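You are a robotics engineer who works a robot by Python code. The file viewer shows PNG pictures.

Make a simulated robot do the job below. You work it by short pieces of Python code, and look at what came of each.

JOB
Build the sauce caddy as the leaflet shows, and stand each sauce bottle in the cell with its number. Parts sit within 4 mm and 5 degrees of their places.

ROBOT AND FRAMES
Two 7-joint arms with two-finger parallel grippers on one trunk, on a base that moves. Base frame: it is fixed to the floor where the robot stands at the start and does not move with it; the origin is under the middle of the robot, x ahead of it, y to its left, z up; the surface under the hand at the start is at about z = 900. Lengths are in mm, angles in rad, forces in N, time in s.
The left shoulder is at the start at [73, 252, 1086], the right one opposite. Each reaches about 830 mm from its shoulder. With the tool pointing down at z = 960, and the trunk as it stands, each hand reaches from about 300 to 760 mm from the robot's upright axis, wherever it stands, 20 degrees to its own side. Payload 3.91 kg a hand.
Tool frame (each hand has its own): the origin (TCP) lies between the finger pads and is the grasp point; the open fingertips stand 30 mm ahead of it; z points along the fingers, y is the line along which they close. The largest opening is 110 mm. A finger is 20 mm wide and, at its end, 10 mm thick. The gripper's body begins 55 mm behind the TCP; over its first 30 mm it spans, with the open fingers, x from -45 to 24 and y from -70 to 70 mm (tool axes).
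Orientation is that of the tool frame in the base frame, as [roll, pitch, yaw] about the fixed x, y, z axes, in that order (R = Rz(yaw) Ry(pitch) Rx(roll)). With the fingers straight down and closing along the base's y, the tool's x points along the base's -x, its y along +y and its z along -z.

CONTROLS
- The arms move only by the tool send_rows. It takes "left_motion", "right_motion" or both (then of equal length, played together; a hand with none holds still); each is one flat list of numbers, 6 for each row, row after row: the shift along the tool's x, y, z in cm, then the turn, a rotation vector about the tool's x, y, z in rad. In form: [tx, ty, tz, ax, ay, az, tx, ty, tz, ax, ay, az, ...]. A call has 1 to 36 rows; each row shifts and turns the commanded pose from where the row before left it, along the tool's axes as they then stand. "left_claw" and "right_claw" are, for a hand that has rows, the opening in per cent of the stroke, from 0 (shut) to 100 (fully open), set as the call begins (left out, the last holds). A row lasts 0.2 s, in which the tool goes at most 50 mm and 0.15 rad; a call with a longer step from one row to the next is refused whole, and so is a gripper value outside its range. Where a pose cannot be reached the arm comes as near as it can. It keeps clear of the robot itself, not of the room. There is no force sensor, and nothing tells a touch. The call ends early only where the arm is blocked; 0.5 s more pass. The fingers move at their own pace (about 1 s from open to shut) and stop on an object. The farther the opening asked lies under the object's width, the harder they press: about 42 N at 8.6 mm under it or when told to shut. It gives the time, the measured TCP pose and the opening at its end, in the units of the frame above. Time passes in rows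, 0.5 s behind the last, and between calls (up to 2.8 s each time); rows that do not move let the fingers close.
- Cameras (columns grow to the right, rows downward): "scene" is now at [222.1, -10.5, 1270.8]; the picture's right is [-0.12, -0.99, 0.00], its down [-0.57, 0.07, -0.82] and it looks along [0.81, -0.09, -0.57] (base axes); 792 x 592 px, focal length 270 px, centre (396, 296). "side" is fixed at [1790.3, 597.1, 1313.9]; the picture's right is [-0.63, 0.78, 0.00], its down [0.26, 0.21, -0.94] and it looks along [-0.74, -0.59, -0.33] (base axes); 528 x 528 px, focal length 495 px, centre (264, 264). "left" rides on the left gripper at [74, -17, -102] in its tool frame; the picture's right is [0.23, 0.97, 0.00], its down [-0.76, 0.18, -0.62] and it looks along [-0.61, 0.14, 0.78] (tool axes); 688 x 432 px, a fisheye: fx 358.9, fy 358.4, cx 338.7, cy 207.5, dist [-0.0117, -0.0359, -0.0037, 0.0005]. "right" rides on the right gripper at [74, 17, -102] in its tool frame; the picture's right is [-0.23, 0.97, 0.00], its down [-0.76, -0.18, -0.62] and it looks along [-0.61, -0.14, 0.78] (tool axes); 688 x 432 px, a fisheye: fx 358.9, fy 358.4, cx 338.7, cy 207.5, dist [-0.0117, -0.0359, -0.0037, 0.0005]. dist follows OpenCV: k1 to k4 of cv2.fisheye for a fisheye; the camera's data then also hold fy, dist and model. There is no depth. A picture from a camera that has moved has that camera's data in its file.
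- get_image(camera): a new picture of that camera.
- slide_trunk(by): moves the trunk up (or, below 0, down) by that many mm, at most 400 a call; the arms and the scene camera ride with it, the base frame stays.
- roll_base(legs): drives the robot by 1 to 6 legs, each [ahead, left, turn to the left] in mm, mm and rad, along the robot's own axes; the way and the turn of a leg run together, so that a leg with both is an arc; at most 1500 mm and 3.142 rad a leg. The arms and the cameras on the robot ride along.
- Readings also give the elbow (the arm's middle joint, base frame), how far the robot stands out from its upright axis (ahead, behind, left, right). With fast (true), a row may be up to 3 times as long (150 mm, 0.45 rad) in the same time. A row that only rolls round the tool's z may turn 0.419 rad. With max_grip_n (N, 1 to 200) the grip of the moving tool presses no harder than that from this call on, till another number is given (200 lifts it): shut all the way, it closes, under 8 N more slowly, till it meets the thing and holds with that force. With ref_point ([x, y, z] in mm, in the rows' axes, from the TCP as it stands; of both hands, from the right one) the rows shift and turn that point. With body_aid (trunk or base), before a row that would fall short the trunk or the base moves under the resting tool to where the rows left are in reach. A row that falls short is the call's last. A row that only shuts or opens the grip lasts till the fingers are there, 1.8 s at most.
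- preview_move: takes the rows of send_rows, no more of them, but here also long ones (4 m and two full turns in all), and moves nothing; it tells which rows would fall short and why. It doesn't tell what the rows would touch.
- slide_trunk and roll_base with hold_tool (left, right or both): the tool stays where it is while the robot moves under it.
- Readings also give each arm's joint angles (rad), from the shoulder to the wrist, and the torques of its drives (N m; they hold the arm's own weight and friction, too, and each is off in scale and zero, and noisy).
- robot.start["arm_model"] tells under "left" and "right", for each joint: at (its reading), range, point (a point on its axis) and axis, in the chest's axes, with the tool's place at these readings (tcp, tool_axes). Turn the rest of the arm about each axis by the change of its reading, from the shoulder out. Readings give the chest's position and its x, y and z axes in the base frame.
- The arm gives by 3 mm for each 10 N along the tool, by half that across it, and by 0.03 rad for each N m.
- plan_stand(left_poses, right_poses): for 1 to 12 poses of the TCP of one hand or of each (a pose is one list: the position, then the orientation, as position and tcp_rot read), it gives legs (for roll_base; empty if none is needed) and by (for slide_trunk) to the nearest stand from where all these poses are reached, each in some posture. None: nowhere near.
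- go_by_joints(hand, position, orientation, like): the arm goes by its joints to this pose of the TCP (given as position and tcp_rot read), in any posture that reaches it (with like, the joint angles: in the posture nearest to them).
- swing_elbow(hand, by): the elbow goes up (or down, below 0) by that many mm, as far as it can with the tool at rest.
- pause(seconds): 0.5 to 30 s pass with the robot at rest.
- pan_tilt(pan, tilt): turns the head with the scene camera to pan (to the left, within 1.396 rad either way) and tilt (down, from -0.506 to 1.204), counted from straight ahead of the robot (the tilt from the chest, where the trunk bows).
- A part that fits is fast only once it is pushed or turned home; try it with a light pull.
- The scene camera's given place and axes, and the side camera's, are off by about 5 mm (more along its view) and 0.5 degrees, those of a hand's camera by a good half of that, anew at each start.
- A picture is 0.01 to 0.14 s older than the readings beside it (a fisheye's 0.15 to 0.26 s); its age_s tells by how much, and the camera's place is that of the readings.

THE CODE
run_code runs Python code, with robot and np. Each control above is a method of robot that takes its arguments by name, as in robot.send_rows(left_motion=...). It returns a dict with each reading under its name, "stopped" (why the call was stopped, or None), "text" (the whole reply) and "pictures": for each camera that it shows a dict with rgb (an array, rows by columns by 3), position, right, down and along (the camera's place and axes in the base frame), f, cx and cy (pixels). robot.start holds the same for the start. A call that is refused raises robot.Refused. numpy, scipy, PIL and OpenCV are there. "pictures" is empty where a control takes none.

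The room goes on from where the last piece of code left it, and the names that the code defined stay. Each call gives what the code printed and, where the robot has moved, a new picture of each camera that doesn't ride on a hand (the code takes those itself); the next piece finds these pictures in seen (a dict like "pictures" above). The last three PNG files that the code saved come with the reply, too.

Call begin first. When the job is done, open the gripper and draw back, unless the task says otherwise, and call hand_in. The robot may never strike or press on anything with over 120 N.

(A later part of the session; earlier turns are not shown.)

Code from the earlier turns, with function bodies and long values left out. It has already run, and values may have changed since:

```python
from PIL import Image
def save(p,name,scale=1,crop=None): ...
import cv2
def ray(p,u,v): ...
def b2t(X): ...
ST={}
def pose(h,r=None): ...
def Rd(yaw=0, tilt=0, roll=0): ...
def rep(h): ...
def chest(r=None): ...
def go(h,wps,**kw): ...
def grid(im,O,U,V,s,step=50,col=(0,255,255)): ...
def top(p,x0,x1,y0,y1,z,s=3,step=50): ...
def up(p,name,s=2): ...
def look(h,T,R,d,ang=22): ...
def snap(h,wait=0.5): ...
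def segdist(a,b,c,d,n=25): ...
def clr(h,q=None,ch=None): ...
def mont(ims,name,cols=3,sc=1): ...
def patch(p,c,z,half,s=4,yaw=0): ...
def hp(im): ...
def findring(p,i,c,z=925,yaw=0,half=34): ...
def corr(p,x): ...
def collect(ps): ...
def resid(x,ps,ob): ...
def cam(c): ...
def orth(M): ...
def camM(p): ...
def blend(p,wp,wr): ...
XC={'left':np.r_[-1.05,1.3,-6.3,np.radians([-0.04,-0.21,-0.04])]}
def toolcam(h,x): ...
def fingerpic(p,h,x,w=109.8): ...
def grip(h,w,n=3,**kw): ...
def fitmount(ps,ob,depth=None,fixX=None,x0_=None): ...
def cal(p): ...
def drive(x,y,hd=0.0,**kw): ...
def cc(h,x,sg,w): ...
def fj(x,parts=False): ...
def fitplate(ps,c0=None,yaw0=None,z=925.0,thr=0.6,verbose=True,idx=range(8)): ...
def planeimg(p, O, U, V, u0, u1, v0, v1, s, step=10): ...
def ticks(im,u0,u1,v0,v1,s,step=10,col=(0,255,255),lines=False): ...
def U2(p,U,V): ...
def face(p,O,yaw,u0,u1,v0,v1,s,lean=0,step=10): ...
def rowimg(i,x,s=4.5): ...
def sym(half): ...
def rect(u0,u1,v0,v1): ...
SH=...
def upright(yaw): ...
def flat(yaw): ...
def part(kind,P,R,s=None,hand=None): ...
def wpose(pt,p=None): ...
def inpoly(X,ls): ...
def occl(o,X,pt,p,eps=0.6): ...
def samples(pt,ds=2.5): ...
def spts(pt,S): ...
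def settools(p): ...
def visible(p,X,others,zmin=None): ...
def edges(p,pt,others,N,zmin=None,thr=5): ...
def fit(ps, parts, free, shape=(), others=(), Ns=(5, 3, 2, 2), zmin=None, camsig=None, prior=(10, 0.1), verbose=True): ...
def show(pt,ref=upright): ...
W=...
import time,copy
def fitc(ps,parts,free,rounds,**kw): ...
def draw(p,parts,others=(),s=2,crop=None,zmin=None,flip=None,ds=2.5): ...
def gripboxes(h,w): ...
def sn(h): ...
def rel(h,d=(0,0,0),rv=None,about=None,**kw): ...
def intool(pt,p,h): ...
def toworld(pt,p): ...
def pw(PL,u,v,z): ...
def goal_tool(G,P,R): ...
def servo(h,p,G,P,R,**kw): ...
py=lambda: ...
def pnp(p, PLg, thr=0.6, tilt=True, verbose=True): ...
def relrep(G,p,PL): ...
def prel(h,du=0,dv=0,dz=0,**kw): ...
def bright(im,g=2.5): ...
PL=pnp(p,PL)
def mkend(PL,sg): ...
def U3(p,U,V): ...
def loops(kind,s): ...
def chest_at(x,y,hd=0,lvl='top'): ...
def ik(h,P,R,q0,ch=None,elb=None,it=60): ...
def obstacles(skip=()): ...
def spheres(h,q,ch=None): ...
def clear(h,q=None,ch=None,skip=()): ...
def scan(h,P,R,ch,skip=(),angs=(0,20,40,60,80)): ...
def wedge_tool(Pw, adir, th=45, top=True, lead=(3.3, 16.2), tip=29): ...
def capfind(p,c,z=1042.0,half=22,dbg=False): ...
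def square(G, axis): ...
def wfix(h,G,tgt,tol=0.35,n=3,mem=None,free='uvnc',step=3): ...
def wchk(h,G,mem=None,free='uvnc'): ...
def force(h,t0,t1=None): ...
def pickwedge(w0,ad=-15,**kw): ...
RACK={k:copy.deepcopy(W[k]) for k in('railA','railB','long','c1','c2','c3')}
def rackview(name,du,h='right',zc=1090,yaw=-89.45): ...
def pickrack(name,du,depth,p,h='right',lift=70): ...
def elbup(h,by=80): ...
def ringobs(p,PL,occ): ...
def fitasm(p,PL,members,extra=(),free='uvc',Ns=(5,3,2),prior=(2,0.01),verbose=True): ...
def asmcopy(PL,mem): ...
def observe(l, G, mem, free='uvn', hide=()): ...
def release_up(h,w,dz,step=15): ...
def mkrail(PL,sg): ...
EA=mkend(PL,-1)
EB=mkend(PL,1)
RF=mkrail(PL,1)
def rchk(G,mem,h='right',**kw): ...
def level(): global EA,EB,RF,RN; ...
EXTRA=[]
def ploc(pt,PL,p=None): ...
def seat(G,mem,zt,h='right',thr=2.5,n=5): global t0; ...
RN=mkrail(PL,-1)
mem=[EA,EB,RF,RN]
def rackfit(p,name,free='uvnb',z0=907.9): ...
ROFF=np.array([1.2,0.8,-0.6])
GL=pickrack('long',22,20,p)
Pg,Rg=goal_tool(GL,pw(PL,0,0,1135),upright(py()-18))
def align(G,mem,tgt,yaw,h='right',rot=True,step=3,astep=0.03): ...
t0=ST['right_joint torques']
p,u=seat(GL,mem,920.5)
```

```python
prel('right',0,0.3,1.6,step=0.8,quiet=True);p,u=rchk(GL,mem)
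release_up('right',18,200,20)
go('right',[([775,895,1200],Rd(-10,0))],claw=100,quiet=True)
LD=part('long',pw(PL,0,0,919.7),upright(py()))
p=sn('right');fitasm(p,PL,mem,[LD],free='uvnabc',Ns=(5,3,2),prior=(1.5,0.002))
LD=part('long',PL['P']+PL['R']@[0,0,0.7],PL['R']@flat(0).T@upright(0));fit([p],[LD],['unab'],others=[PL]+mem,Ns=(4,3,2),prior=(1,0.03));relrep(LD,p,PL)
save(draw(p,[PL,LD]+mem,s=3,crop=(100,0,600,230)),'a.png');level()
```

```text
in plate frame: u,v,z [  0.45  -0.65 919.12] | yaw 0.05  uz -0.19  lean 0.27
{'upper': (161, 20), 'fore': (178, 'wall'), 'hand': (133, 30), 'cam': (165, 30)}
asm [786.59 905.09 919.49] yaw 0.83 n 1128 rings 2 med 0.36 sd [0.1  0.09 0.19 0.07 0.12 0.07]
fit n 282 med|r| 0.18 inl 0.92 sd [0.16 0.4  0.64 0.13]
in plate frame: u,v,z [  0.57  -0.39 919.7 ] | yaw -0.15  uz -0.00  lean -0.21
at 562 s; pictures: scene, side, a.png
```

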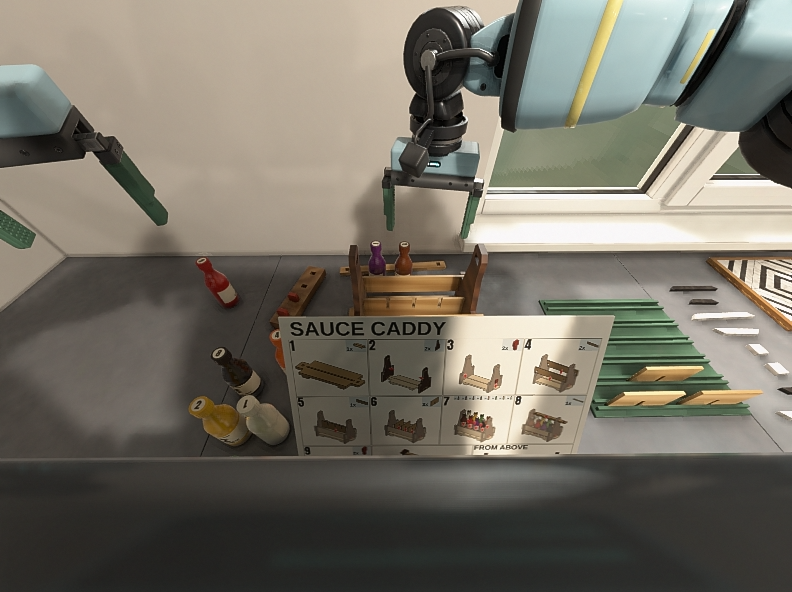

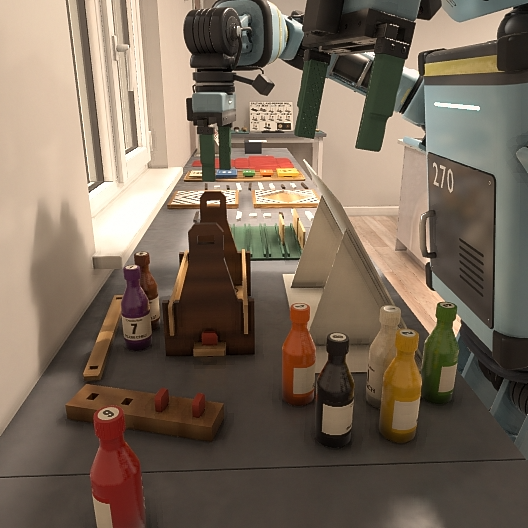

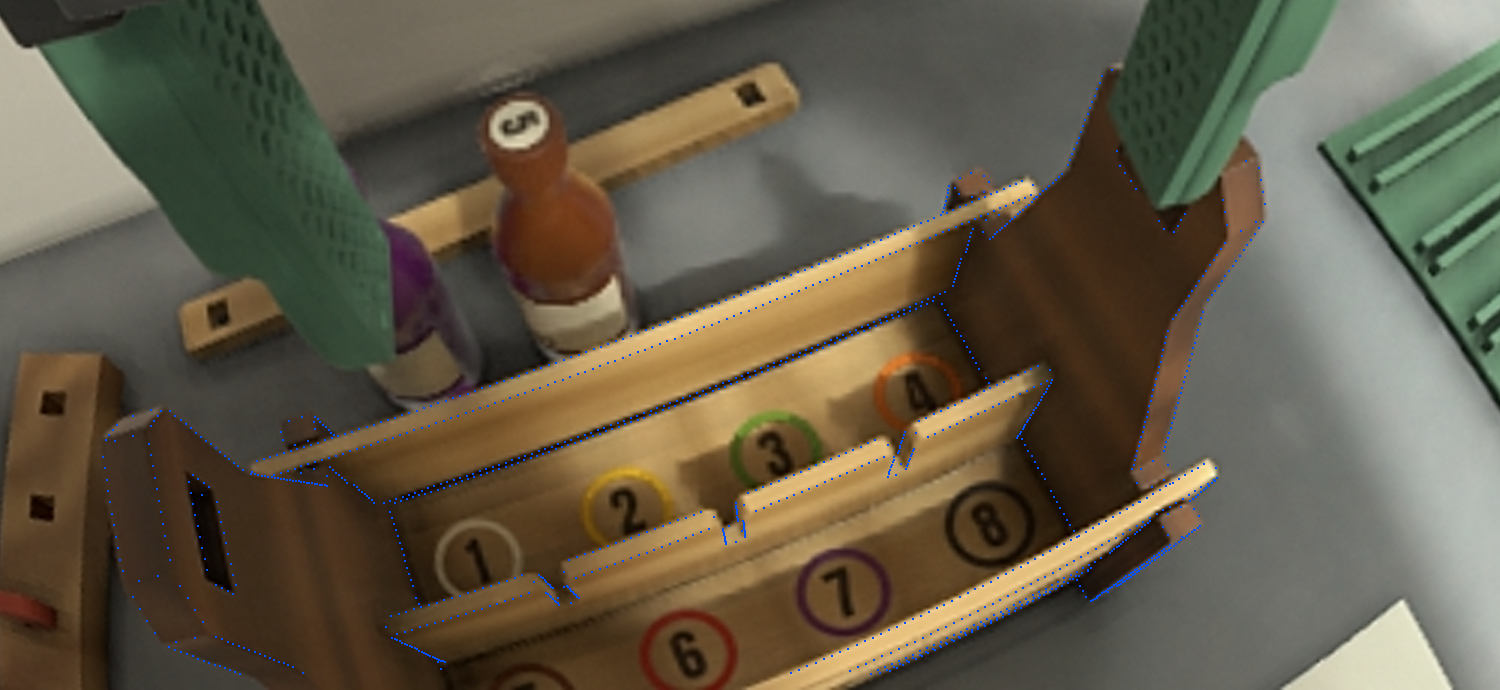

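```python
def mklong(): return part('long',pw(PL,LDo[0],LDo[1],919.7),upright(py()))
LDo=[0.5,-0.4];LD=mklong();EXTRA.append((LD,mklong));mem=[EA,EB,RF,RN,LD]
tc=toolcam('right',XC['right'])
for uv in[(228,415),(1145,278),(160,262),(1190,148)]:
    o,d=ray(*U2(tc,*uv));print([ (o+d*(x-o[0])/d[0]).round(0) for x in(20,24)])
def crosstool(pt,du=35,depth=18,tl=18):
    # pt upright part; grip on its +u side, tool leaning out that way
    yaw=np.degrees(np.arctan2(pt['R'][0,0],-pt['R'][1,0]));R=Rd(yaw-90,-tl)
    return pt['P']+pt['R']@[du,pt['s']['H']-depth,0]-R[:,2]*29,R
for uu in(-58,0,58):
    P,R=crosstool(part('cross',pw(PL,uu,0,925),upright(py()-90)));print(uu,P,R[:,2],R[:,0]);scan('right',P,R,chest(),angs=(35,55))
for k in('c1','c2','c3'):
    P,R=crosstool(W[k]);print(k,P);scan('right',P,R,chest(),angs=(30,))
```

```text
[array([ 20.,  57., -56.]), array([ 24.,  54., -59.])]
[array([ 20., -60., -55.]), array([ 24., -55., -59.])]
[array([ 20.,  55., -77.]), array([ 24.,  52., -79.])]
[array([ 20., -59., -77.]), array([ 24., -53., -79.])]
-58 [741.8  962.45 996.45] [ 0.31  0.   -0.95] [0.95 0.01 0.31]
 dist 468
   35 err 0.0 [ 2.02  0.06 -2.16  1.7  -1.67  0.99  1.66] [ 628.  704. 1338.] {'upper': (98, 20), 'fore': (32, 20), 'hand': (11, 30), 'cam': (46, 30)}
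   55 err 0.0 [ 2.21 -0.1  -2.39  1.7  -1.45  0.72  1.66] [ 605.  754. 1391.] {'upper': (140, 20), 'fore': (32, 20), 'hand': (11, 30), 'cam': (46, 30)}
0 [742.63 904.46 996.45] [ 0.31  0.   -0.95] [0.95 0.01 0.31]
 dist 438
   35 err 0.0 [ 2.05  0.21 -2.2   1.83 -1.74  0.96  1.65] [ 623.  653. 1346.] {'upper': (105, 20), 'fore': (32, 20), 'hand': (50, 30), 'cam': (70, 30)}
   55 err 0.0 [ 2.24  0.03 -2.45  1.83 -1.56  0.67  1.68] [ 604.  708. 1402.] {'upper': (147, 20), 'fore': (33, 20), 'hand': (50, 30), 'cam': (70, 30)}
58 [743.47 846.46 996.45] [ 0.31  0.   -0.95] [0.95 0.01 0.31]
 dist 415
   35 err 0.0 [ 2.08  0.36 -2.26  1.93 -1.79  0.93  1.61] [ 610.  602. 1351.] {'upper': (117, 20), 'fore': (31, 20), 'hand': (11, 30), 'cam': (13, 30)}
   55 err 0.0 [ 2.27  0.16 -2.52  1.93 -1.65  0.63  1.67] [ 599.  662. 1410.] {'upper': (153, 20), 'fore': (34, 20), 'hand': (11, 30), 'cam': (13, 30)}
c1 [626.89 377.1  979.95]
 dist 508
   30 err 0.0 [-0.28  1.77 -0.1   1.51 -0.98  1.13 -1.83] [ 358.  372. 1302.] {'upper': (235, 20), 'fore': (203, 'table'), 'hand': (116, 'table'), 'cam': (189, 'table')}
c2 [579.63 446.1  979.94]
 dist 426
   30 err 0.0 [ 0.34  1.81 -0.71  1.88 -1.11  1.   -1.6 ] [ 316.  371. 1319.] {'upper': (248, 20), 'fore': (203, 'table'), 'hand': (116, 'table'), 'cam': (156, 20)}
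c3 [580.97 307.48 979.95]
 dist 537
   30 err 0.0 [ 0.21  1.72 -0.59  1.35 -0.97  1.23 -2.04] [ 327.  367. 1290.] {'upper': (241, 20), 'fore': (203, 'table'), 'hand': (116, 'table'), 'cam': (189, 'table')}
at 562 s; pictures: none, as the robot has not moved
```

```python
def pickcross(name,h='right'):
    pt=copy.deepcopy(W[name]);pt['P']+=ROFF;P,R=crosstool(pt)
    go(h,[(P+[0,0,150],R),(P+[0,0,70],R)],claw=28)
    p=sn(h);pt=rackfit(p,name);rel(h,crosstool(pt)[0]+[0,0,10]-p['tools'][h][0],step=15,claw=20,quiet=True)
    p=sn(h);pt=rackfit(p,name);rel(h,crosstool(pt)[0]-p['tools'][h][0],step=4,quiet=True)
    p=sn(h);pt=rackfit(p,name);G=intool(pt,p,h);print('G',G['P'],G['R'].round(3))
    print('width',grip(h,0,6,max_grip_n=200))
    rel(h,[0,0,80],step=8,quiet=True);rep(h)
    im=draw(p,[pt]+[v for k,v in RACK.items() if k!=name],zmin=921,s=2,crop=(100,0,560,270));del RACK[name]
    square(G,2);G['P'][1]=0;p3=sn(h);g=dict(G);fit([p3],[g],['unb'],Ns=(3,2),prior=(1,0.004));print('g',g['P'],g['R'].round(3));G['P'][1]=g['P'][1]
    mont([im,draw(p3,[G],s=2,crop=(100,0,560,270))],'a.png',1)
    return G
go('right',[([750,650,1215],Rd(-60,0)),([660,420,1180],Rd(-89,-10))],quiet=True)
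GC=pickcross('c1')
```

```text
right P [ 626.7  378.3 1048.6] rot(xyz vs down) [  0.1  17.8 -89.4] w 30.3 q [2.248, 1.607, -2.171, 1.553, -1.279, 1.529, -1.646] elb [ 323.  367. 1250.]
asm [628.25 420.77 909.7 ] yaw 0.47 n 227 rings 0 med 0.23 sd [0.15 0.46 0.09 0.14]
asm [629.59 420.48 909.69] yaw 0.46 n 208 rings 0 med 0.26 sd [0.12 0.3  0.07 0.16]
asm [628.59 420.9  909.6 ] yaw 0.45 n 222 rings 0 med 0.25 sd [0.09 0.25 0.08 0.13]
G [19.9  -1.81 80.86] [[-0.95  0.3   0.  ]
 [-0.    0.   -1.  ]
 [-0.3  -0.95  0.  ]]
width 4.6
right P [ 629.7  375.6 1059.5] rot(xyz vs down) [  0.1  17.6 -89.3] w 4.6 q [2.182, 1.595, -2.082, 1.538, -1.274, 1.552, -1.646] elb [ 324.  367. 1250.]
fit n 91 med|r| 0.29 inl 0.84 sd [0.19 0.06 0.25]
g [19.66  0.34 80.78] [[-0.95  0.3   0.  ]
 [-0.   -0.   -1.  ]
 [-0.3  -0.95  0.  ]]
at 576 s; pictures: scene, side, a.png
```

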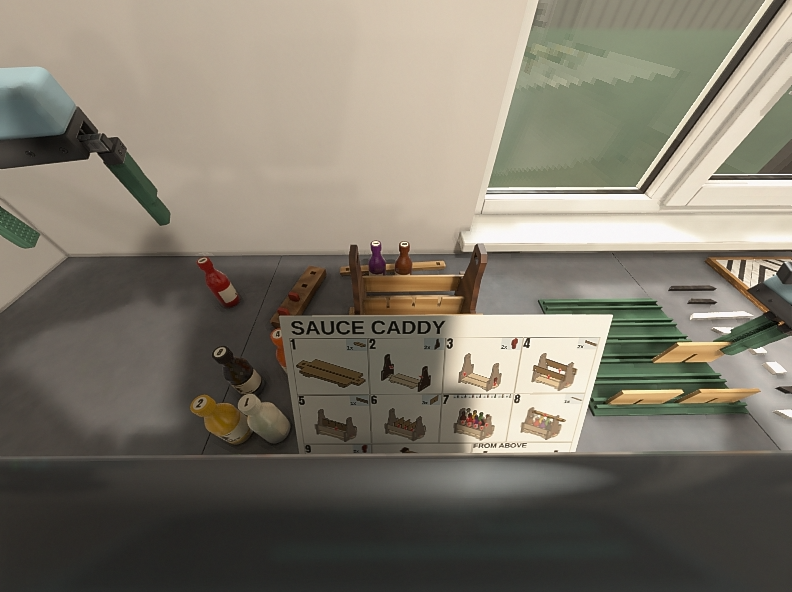

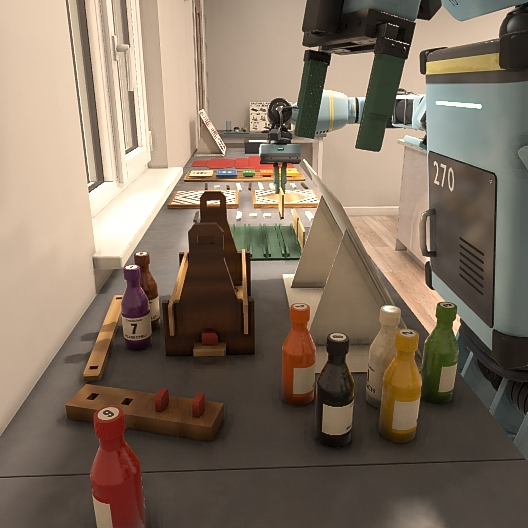

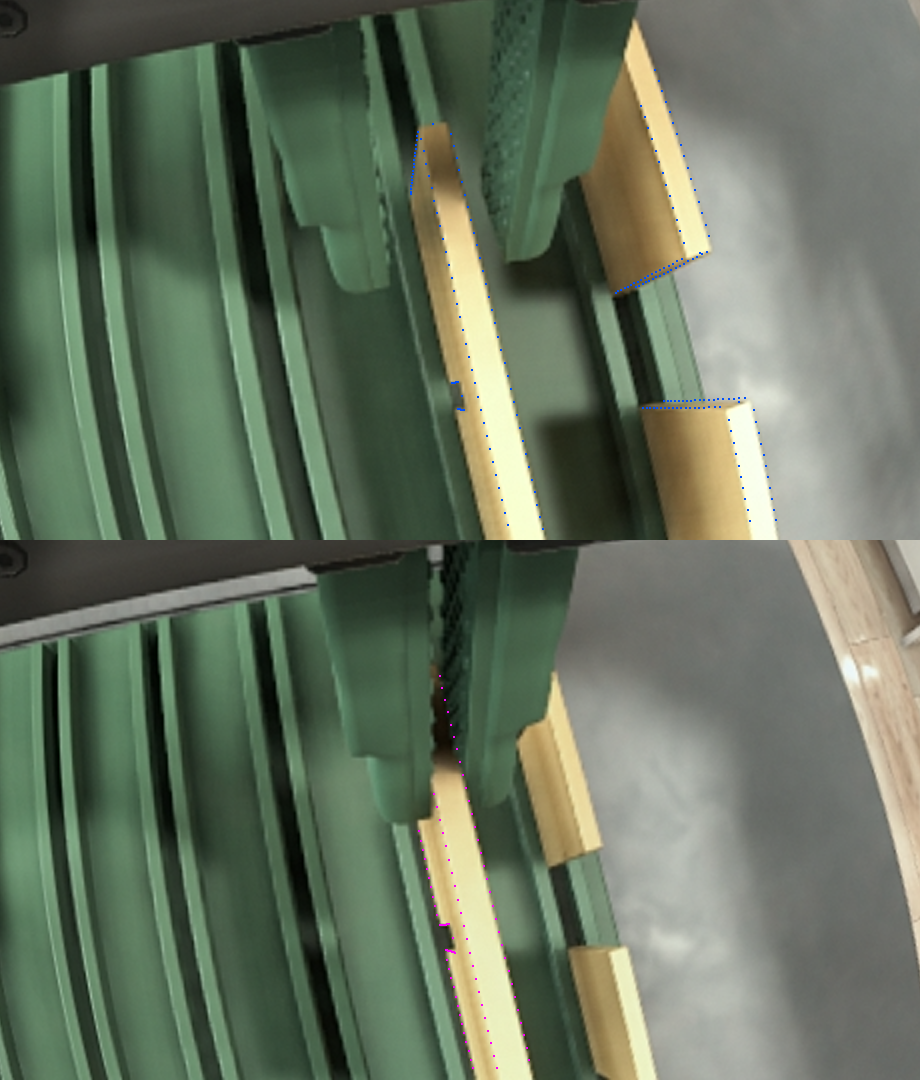

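```python
import inspect
print(pose('right')); print(GC); print(PL)
```

```text
(array([ 629.97,  375.58, 1059.4 ]), array([[-0.01,  1.  , -0.  ],
       [ 0.95,  0.01,  0.3 ],
       [ 0.3 ,  0.  , -0.95]]))
{'kind': 'cross', 'P': array([19.9 ,  0.34, 80.86]), 'R': array([[-0.95,  0.3 , -0.  ],
       [ 0.  , -0.  , -1.  ],
       [-0.3 , -0.95, -0.  ]]), 's': {'L': 53.51, 'H': 61.87, 'nw': 6.77, 'nd': 32.86, 't': 6.07}, 'hand': 'right'}
{'kind': 'plate', 'P': array([786.59, 905.09, 919.  ]), 'R': array([[ 0.01,  1.  ,  0.  ],
       [-1.  ,  0.01,  0.  ],
       [ 0.  ,  0.  ,  1.  ]]), 's': {'L': 113.5, 'W': 61.5, 'T': 151, 'tw': 25.2, 'hu': 131.1, 'hl': 10.2, 'hw': 13, 'c': 2.5, 't': 12}, 'hand': None}
at 576 s; pictures: none, as the robot has not moved
```

```python
print(clear('right'), ST['right_joint angles'], b2t(ST['right_elbow']))
```

```text
{'upper': (238, 20), 'fore': (278, 'table'), 'hand': (196, 'table'), 'cam': (231, 20)} [2.182, 1.595, -2.082, 1.538, -1.272, 1.55, -1.646] [ 325.08  364.81 1253.5 ]
at 576 s; pictures: none, as the robot has not moved
```

```python
def crossgoal(u,z=925): return pw(PL,u,LDo[1],z),upright(py()-90)
Pt,Rt=goal_tool(GC,*crossgoal(LDo[0]));print(Pt,Rt)
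go('right',[([640,400,1215],Rd(-89.4,-18)),([755,640,1230],Rd(-130,-18))],step=25);print(clear('right'),b2t(ST['right_elbow']))
scan('right',Pt,Rt,chest())
```

```text
[742.74 904.3  996.04] [[ 0.95  0.01  0.3 ]
 [ 0.01 -1.    0.  ]
 [ 0.3  -0.   -0.95]]
right P [ 756.1  639.6 1232.7] rot(xyz vs down) [  -0.3   18.  -130.2] w 4.6 q [2.3, 1.051, -1.855, 1.756, -1.19, 1.429, -0.178] elb [ 468.  423. 1352.]
{'upper': (208, 20), 'fore': (205, 20), 'hand': (141, 20), 'cam': (201, 'wall')} [ 468.37  423.21 1351.8 ]
 dist 440
   0 err 0.0 [ 1.6   0.38 -1.66  1.82 -2.02  1.44  1.48] [ 622.  603. 1213.] {'upper': (15, 20), 'fore': (16, 20), 'hand': (49, 30), 'cam': (70, 30)}
   20 err 0.0 [ 1.87  0.31 -1.98  1.82 -1.85  1.17  1.59] [ 628.  623. 1292.] {'upper': (65, 20), 'fore': (27, 20), 'hand': (49, 30), 'cam': (70, 30)}
   40 err 0.0 [ 2.11  0.17 -2.27  1.82 -1.68  0.89  1.65] [ 619.  665. 1361.] {'upper': (115, 20), 'fore': (34, 20), 'hand': (49, 30), 'cam': (70, 30)}
   60 err 0.0 [ 2.29 -0.02 -2.51  1.82 -1.48  0.6   1.65] [ 598.  724. 1412.] {'upper': (154, 20), 'fore': (34, 20), 'hand': (49, 30), 'cam': (70, 30)}
   80 err 18.1 [ 2.35 -0.11 -2.57  1.83 -1.37  0.49  1.62] [ 585.  752. 1427.] {'upper': (165, 20), 'fore': (30, 20), 'hand': (44, 30), 'cam': (81, 30)}
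at 580 s; pictures: scene, side
```

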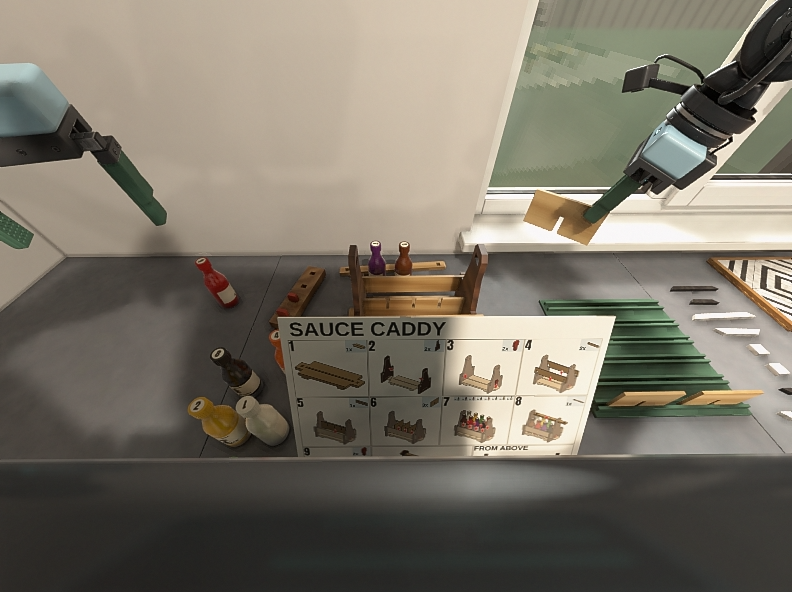

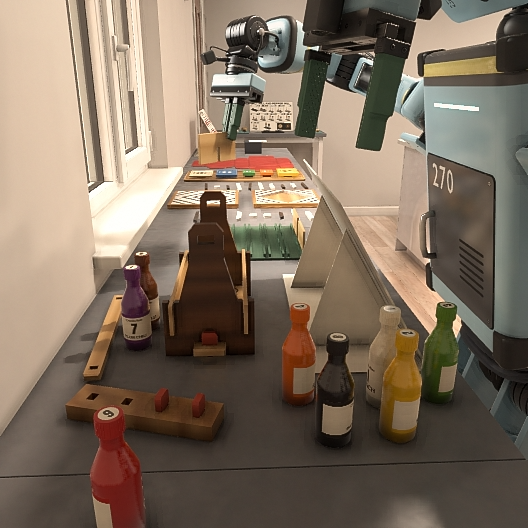

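```python
go('right',[(Pt+[0,0,232],Rt)],step=25);print(clear('right'))
elbup('right',60)
go('right',[(Pt+[0,0,130],Rt)],step=20);print(clear('right'))
p=sn('right');fitasm(p,PL,mem,[GC],free='uvnc',Ns=(6,3,2));relrep(GC,p,PL);level()
save(bright(draw(p,[PL,GC]+mem,s=2),1.3),'a.png')
```

```text
right P [ 741.8  906.2 1227.3] rot(xyz vs down) [  -0.1   17.9 -179.1] w 4.6 q [2.368, 0.321, -1.908, 1.745, -1.278, 1.297, 1.318] elb [ 570.  623. 1445.]
{'upper': (182, 20), 'fore': (198, 20), 'hand': (137, 20), 'cam': (210, 'wall')}
elb [ 524.  663. 1505.] {'upper': (219, 20), 'fore': (198, 20), 'hand': (135, 20), 'cam': (210, 'wall')}
right P [ 743.   902.7 1126.1] rot(xyz vs down) [  -0.1   17.9 -179.1] w 4.6 q [2.403, 0.176, -2.272, 1.834, -1.271, 0.892, 1.395] elb [ 565.  663. 1461.]
{'upper': (193, 20), 'fore': (108, 20), 'hand': (76, 20), 'cam': (142, 30)}
asm [788.25 904.39 919.42] yaw 0.72 n 1197 rings 6 med 0.33 sd [0.05 0.03 0.12 0.03]
in plate frame: u,v,z [   2.07   -0.51 1055.86] | yaw -89.84  uz -0.27  lean 0.11
at 586 s; pictures: scene, side, a.png
```

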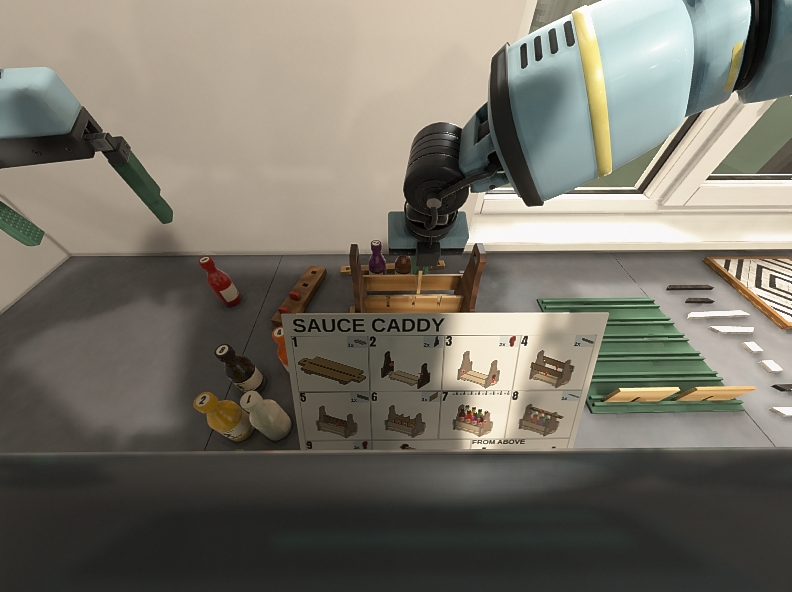

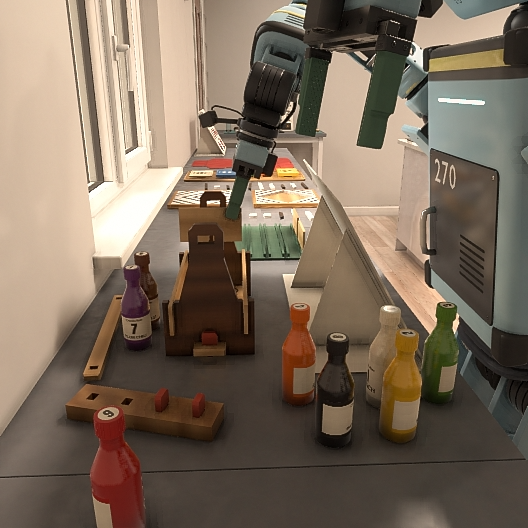

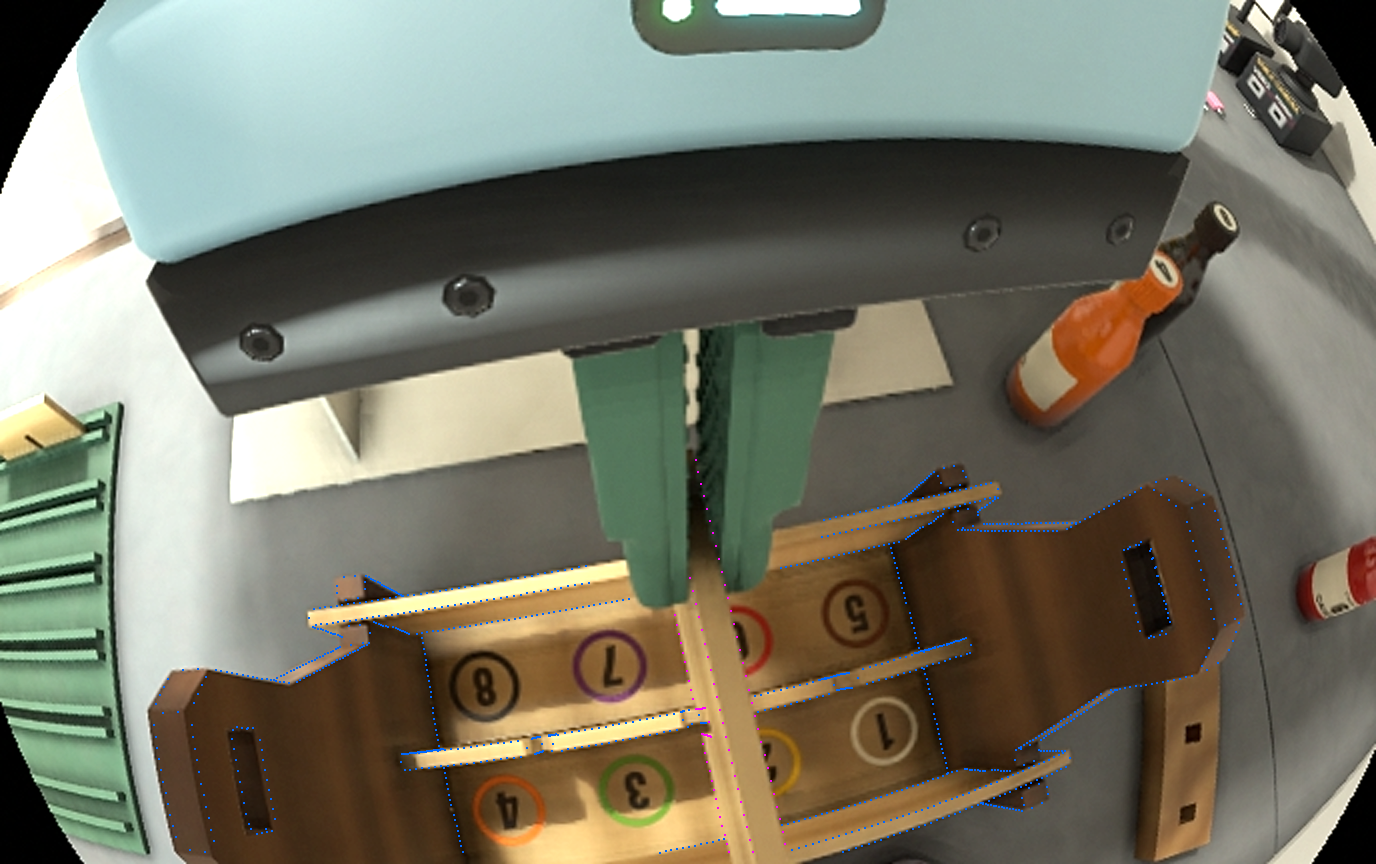

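```python
prel('right',-1.5,0,-45,step=12,quiet=True)
align(GC,mem,[LDo[0],LDo[1],1001],-90,rot=False)
p,u=rchk(GC,mem)
g=dict(GC);fit([p],[g],['unb'],others=[PL]+mem,Ns=(3,2),prior=(1,0.004));print(GC['P'],g['P'],g['R'].round(3))
mont([bright(draw(p,[PL,GC]+mem,s=4,crop=(200,30,480,200)),1.2),up(p['rgb'][30:200,200:480][::-1,::-1],4)],'a.png',1);print(clear('right'))
```

```text
in plate frame: u,v,z [   0.67   -0.41 1009.65] | yaw -89.87  uz -0.34  lean 0.09
in plate frame: u,v,z [  -0.24   -0.63 1002.12] | yaw -89.86  uz -0.34  lean 0.06
fit n 86 med|r| 0.22 inl 0.84 sd [0.19 0.07 0.27]
[19.9   0.34 80.86] [19.66  0.14 80.78] [[-0.95  0.3  -0.  ]
 [ 0.   -0.   -1.  ]
 [-0.3  -0.95 -0.  ]]
Traceback (most recent call last):
  File "code100", line 5, in <module>
    mont([bright(draw(p,[PL,GC]+mem,s=4,crop=(200,30,480,200)),1.2),up(p['rgb'][30:200,200:480][::-1,::-1],4)],'a.png',1);print(clear('right'))
                                                                    ~~^^^^^^^^^^^^^^^^^^^^^^^^^^^^^^^^^^^^^^^
  File "code17", line 15, in up
    im=Image.fromarray(p['rgb'][::-1,::-1]); im.resize((im.width*s,im.height*s),Image.LANCZOS).save(name)
                       ~^^^^^^^
IndexError: only integers, slices (`:`), ellipsis (`...`), numpy.newaxis (`None`) and integer or boolean arrays are valid indices
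at 590 s; pictures: scene, side
```

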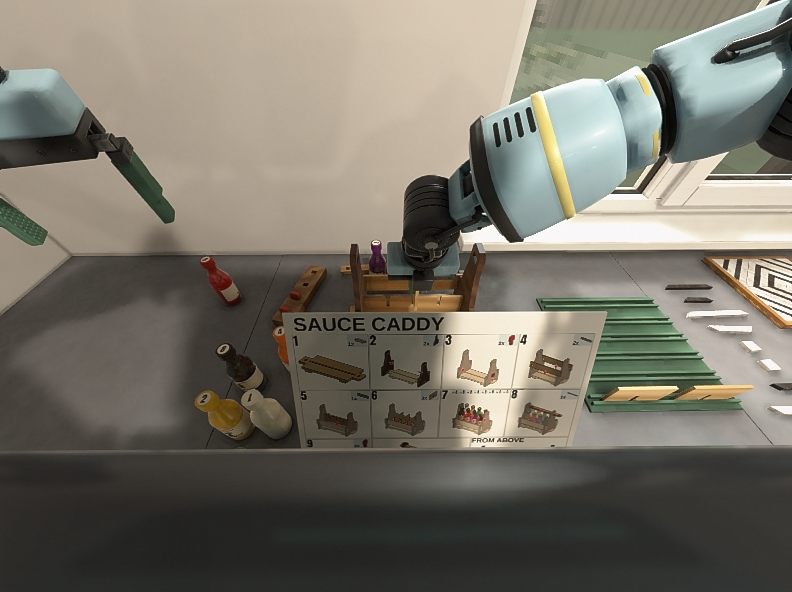

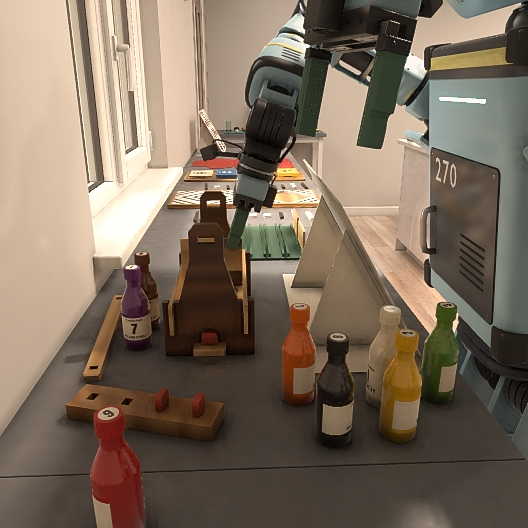

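```python
def raw(p,s,crop):
    im=cv2.resize(p['rgb'][crop[1]:crop[3],crop[0]:crop[2]],None,fx=s,fy=s,interpolation=cv2.INTER_CUBIC)
    return np.ascontiguousarray(im[::-1,::-1]) if p.get('model')=='fisheye' else im
def both(p,parts,s=4,crop=(200,0,480,200),b=1.1,name='a.png',n=1): mont([bright(draw(p,parts,s=s,crop=crop),b),bright(raw(p,s,crop),b)],name,n)
both(p,[PL,GC]+mem,3,(220,0,460,230),n=2);print(clear('right'))
```

```text
{'upper': (166, 20), 'fore': (67, 20), 'hand': (59, 30), 'cam': (103, 30)}
at 590 s; pictures: a.png
```

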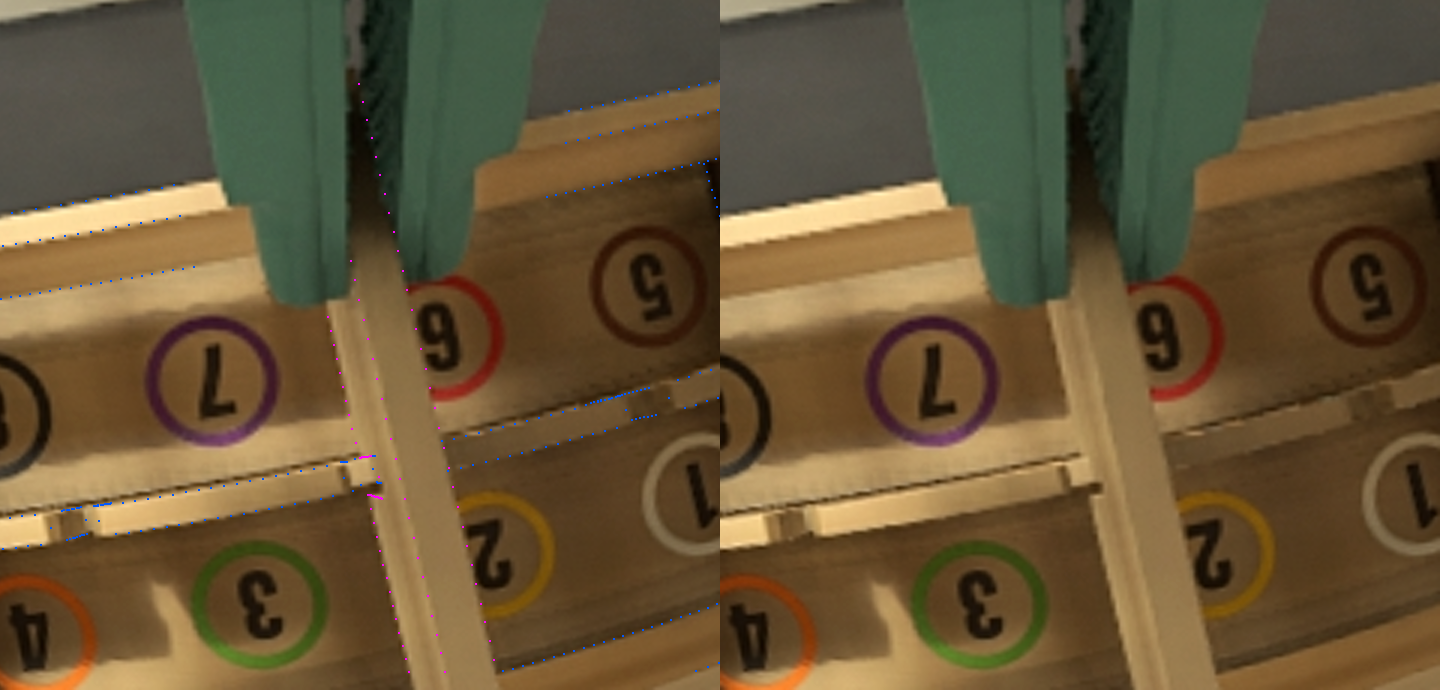

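```python
l=dict(LD);sh0=dict(SH['long'])
fit([p],[l],['un'],shape=[('long','nu')],others=[PL,GC,EA,EB,RF,RN],Ns=(4,3,2),prior=(1,0.003));print(ploc(l,PL,p)[0],SH['long'])
```

```text
fit n 245 med|r| 0.29 inl 0.91 sd [0.32 0.05 0.41]
[  0.25  -0.4  919.7 ] {'L': 111.94, 'H': 66.27, 'nu': 58.3, 'nw': 6.7, 'nd': 30.52, 't': 6.06}
at 590 s; pictures: none, as the robot has not moved
```

```python
LD['s']=SH['long'];LDo[0]=0.3;level()
def topv(p,z,u0=-130,u1=130,v0=-75,v1=75,s=5,**k): return ticks(planeimg(p,pw(PL,0,0,z),PL['R'][:,0],PL['R'][:,1],u0,u1,v0,v1,s),u0,u1,v0,v1,s,**k)
im0=topv(p,986,-80,80,-20,20,8)
t0=ST['right_joint torques']
prel('right',0.5,0.2,-11,step=3,quiet=True);p,u=rchk(GC,mem);print(force('right',t0))
im1=topv(p,986,-80,80,-20,20,8)
mont([im0,im1,bright(draw(p,[PL,GC]+mem,s=3,crop=(130,0,556,150)),1.1)],'a.png',1)
```

```text
in plate frame: u,v,z [ -0.05  -0.76 991.02] | yaw -89.89  uz -0.29  lean 0.09
[ 1.  -0.2 -1.4]
Traceback (most recent call last):
  File "code103", line 7, in <module>
    mont([im0,im1,bright(draw(p,[PL,GC]+mem,s=3,crop=(130,0,556,150)),1.1)],'a.png',1)
    ~~~~^^^^^^^^^^^^^^^^^^^^^^^^^^^^^^^^^^^^^^^^^^^^^^^^^^^^^^^^^^^^^^^^^^^^^^^^^^^^^^
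  File "code20", line 20, in mont
    for i,im in enumerate(ims): M[i//cols*h:i//cols*h+h,i%cols*w:i%cols*w+w]=im
                                ~^^^^^^^^^^^^^^^^^^^^^^^^^^^^^^^^^^^^^^^^^^^
ValueError: could not broadcast input array from shape (450,1278,3) into shape (320,1280,3)
at 591 s; pictures: scene, side
```

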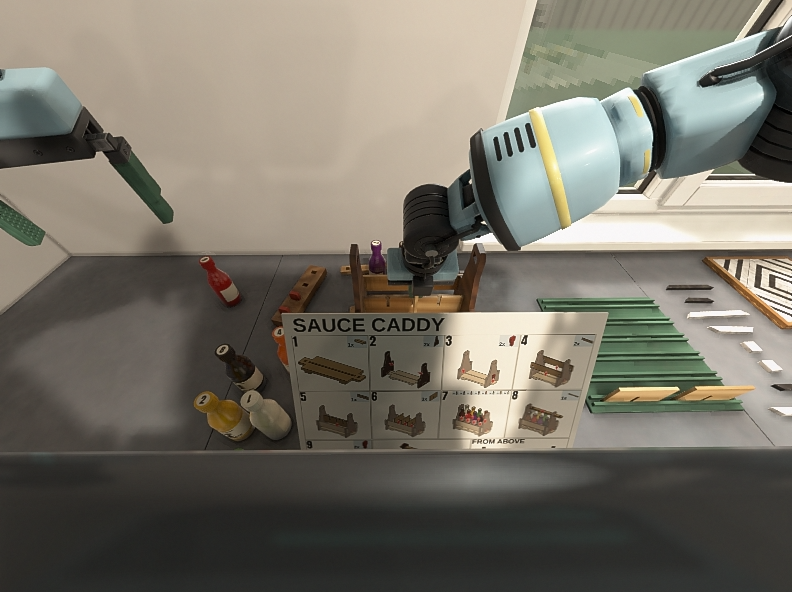

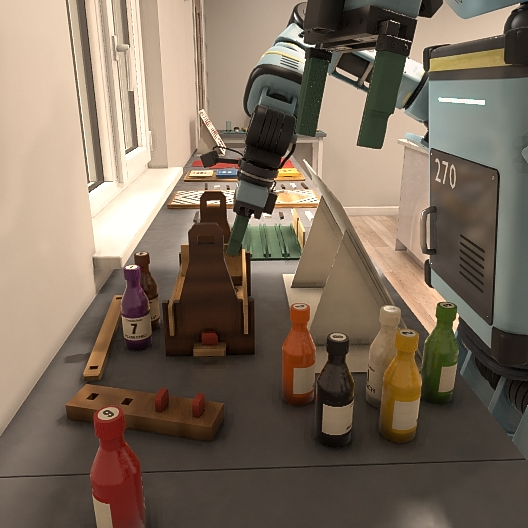

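```python
def mont(ims,name='a.png',cols=2):
    h=max(i.shape[0] for i in ims);w=max(i.shape[1] for i in ims)
    if cols==1:
        M=np.concatenate([np.pad(i,((0,0),(0,w-i.shape[1]),(0,0))) for i in ims],0)
    else:
        M=np.zeros((h*((len(ims)+cols-1)//cols),w*cols,3),np.uint8)
        for i,im in enumerate(ims): M[i//cols*h:i//cols*h+im.shape[0],i%cols*w:i%cols*w+im.shape[1]]=im
    Image.fromarray(M.astype(np.uint8)).save(name)
t0=ST['right_joint torques']
prel('right',0.3,0.3,-4,step=2,quiet=True);p,u=rchk(GC,mem);print(force('right',t0))
prel('right',0,0,-4,step=2,quiet=True);p,u=rchk(GC,mem);print(force('right',t0))
mont([im0,topv(p,986,-80,80,-20,20,8),bright(draw(p,[PL,GC]+mem,s=3,crop=(130,0,556,150)),1.1)],'a.png',1)
```

```text
in plate frame: u,v,z [  0.56  -1.08 987.15] | yaw -89.87  uz -0.32  lean 0.07
[-0.1  0.1  0.3]
in plate frame: u,v,z [  0.55  -0.36 983.31] | yaw -89.85  uz -0.33  lean 0.06
[0.  0.  0.4]
at 595 s; pictures: scene, side, a.png
```

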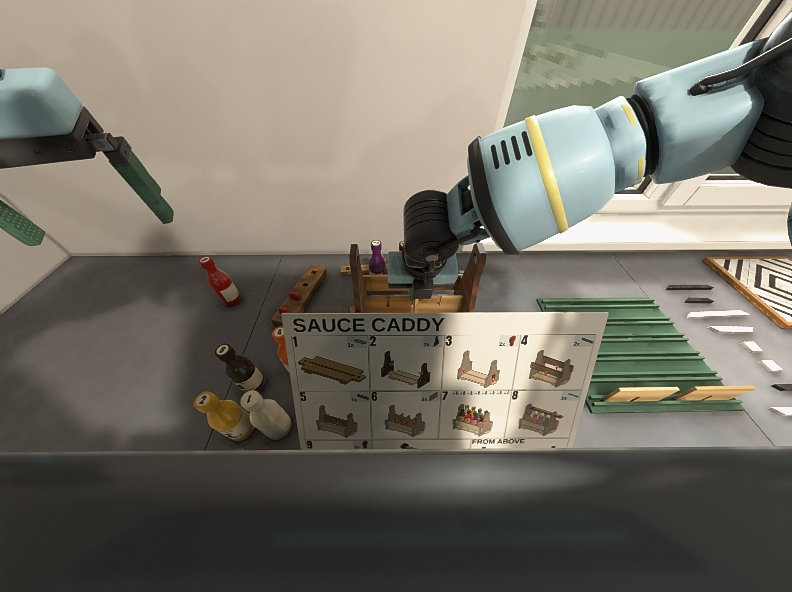

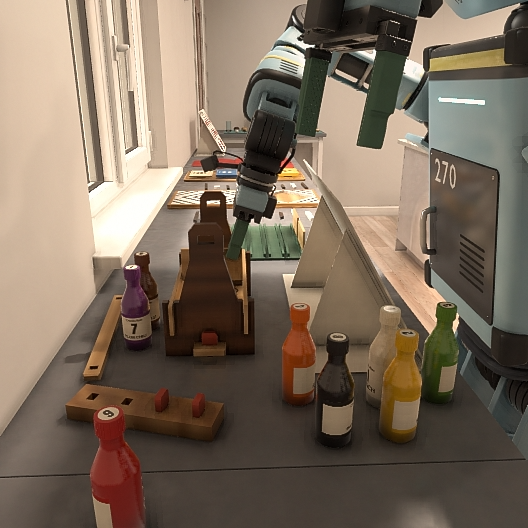

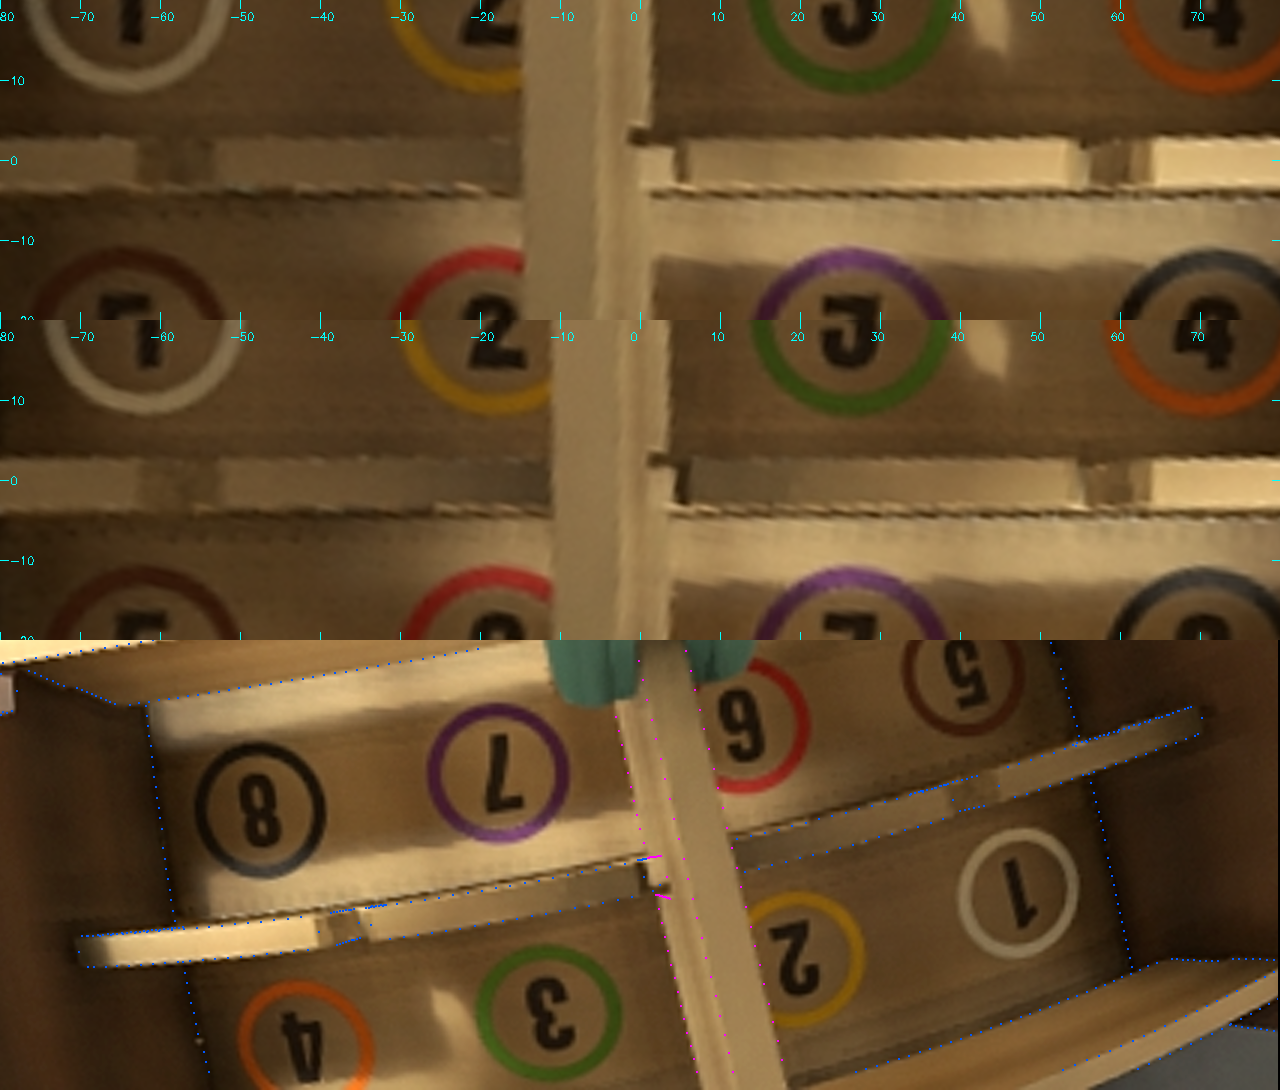

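```python
LDo[0]=0.5;SH['long']['nu']=58.45;LD['s']=SH['long'];level()
def descend(G,mem,tg,zs,h='right',thr=4,step=3,lim=0.6):
    global t0
    p,u=rchk(G,mem,h);t0=ST[h+'_joint torques']
    for z in zs:
        d=np.array([tg[0]-u[0],tg[1]-u[1],z-u[2]]);d[:2]=np.clip(d[:2]*0.7,-lim,lim)
        prel(h,*d,step=step if abs(d[2])>6 else 1.5,quiet=True);p,u=rchk(G,mem,h);F=force(h,t0);print('   F',F)
        if F[2]>thr or u[2]>z+2.5: print('STOP');break
    return p,u
p,u=descend(GC,mem,LDo,[970,959,955,951,947])
print(clear('right'))
both(p,[PL,GC]+mem,3,(130,0,556,150))
```

```text
in plate frame: u,v,z [  0.54  -0.34 983.35] | yaw -89.86  uz -0.33  lean 0.06
in plate frame: u,v,z [ -0.36  -1.04 969.42] | yaw -89.83  uz -0.33  lean -0.03
   F [ 0.4  0.3 -0.7]
in plate frame: u,v,z [  0.45   0.07 959.41] | yaw -89.86  uz -0.32  lean -0.03
   F [ 0.5  0.1 -1. ]
in plate frame: u,v,z [  0.58   0.01 955.68] | yaw -89.85  uz -0.31  lean -0.04
   F [ 0.6  0.2 -0.9]
in plate frame: u,v,z [  1.33  -0.83 951.9 ] | yaw -89.79  uz -0.31  lean -0.11
   F [ 0.6  0.8 -0.5]
in plate frame: u,v,z [  0.8   -1.   946.06] | yaw -89.82  uz -0.28  lean -0.12
   F [ 0.9  0.2 -1. ]
{'upper': (129, 20), 'fore': (37, 20), 'hand': (51, 30), 'cam': (74, 30)}
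at 603 s; pictures: scene, side, a.png
```

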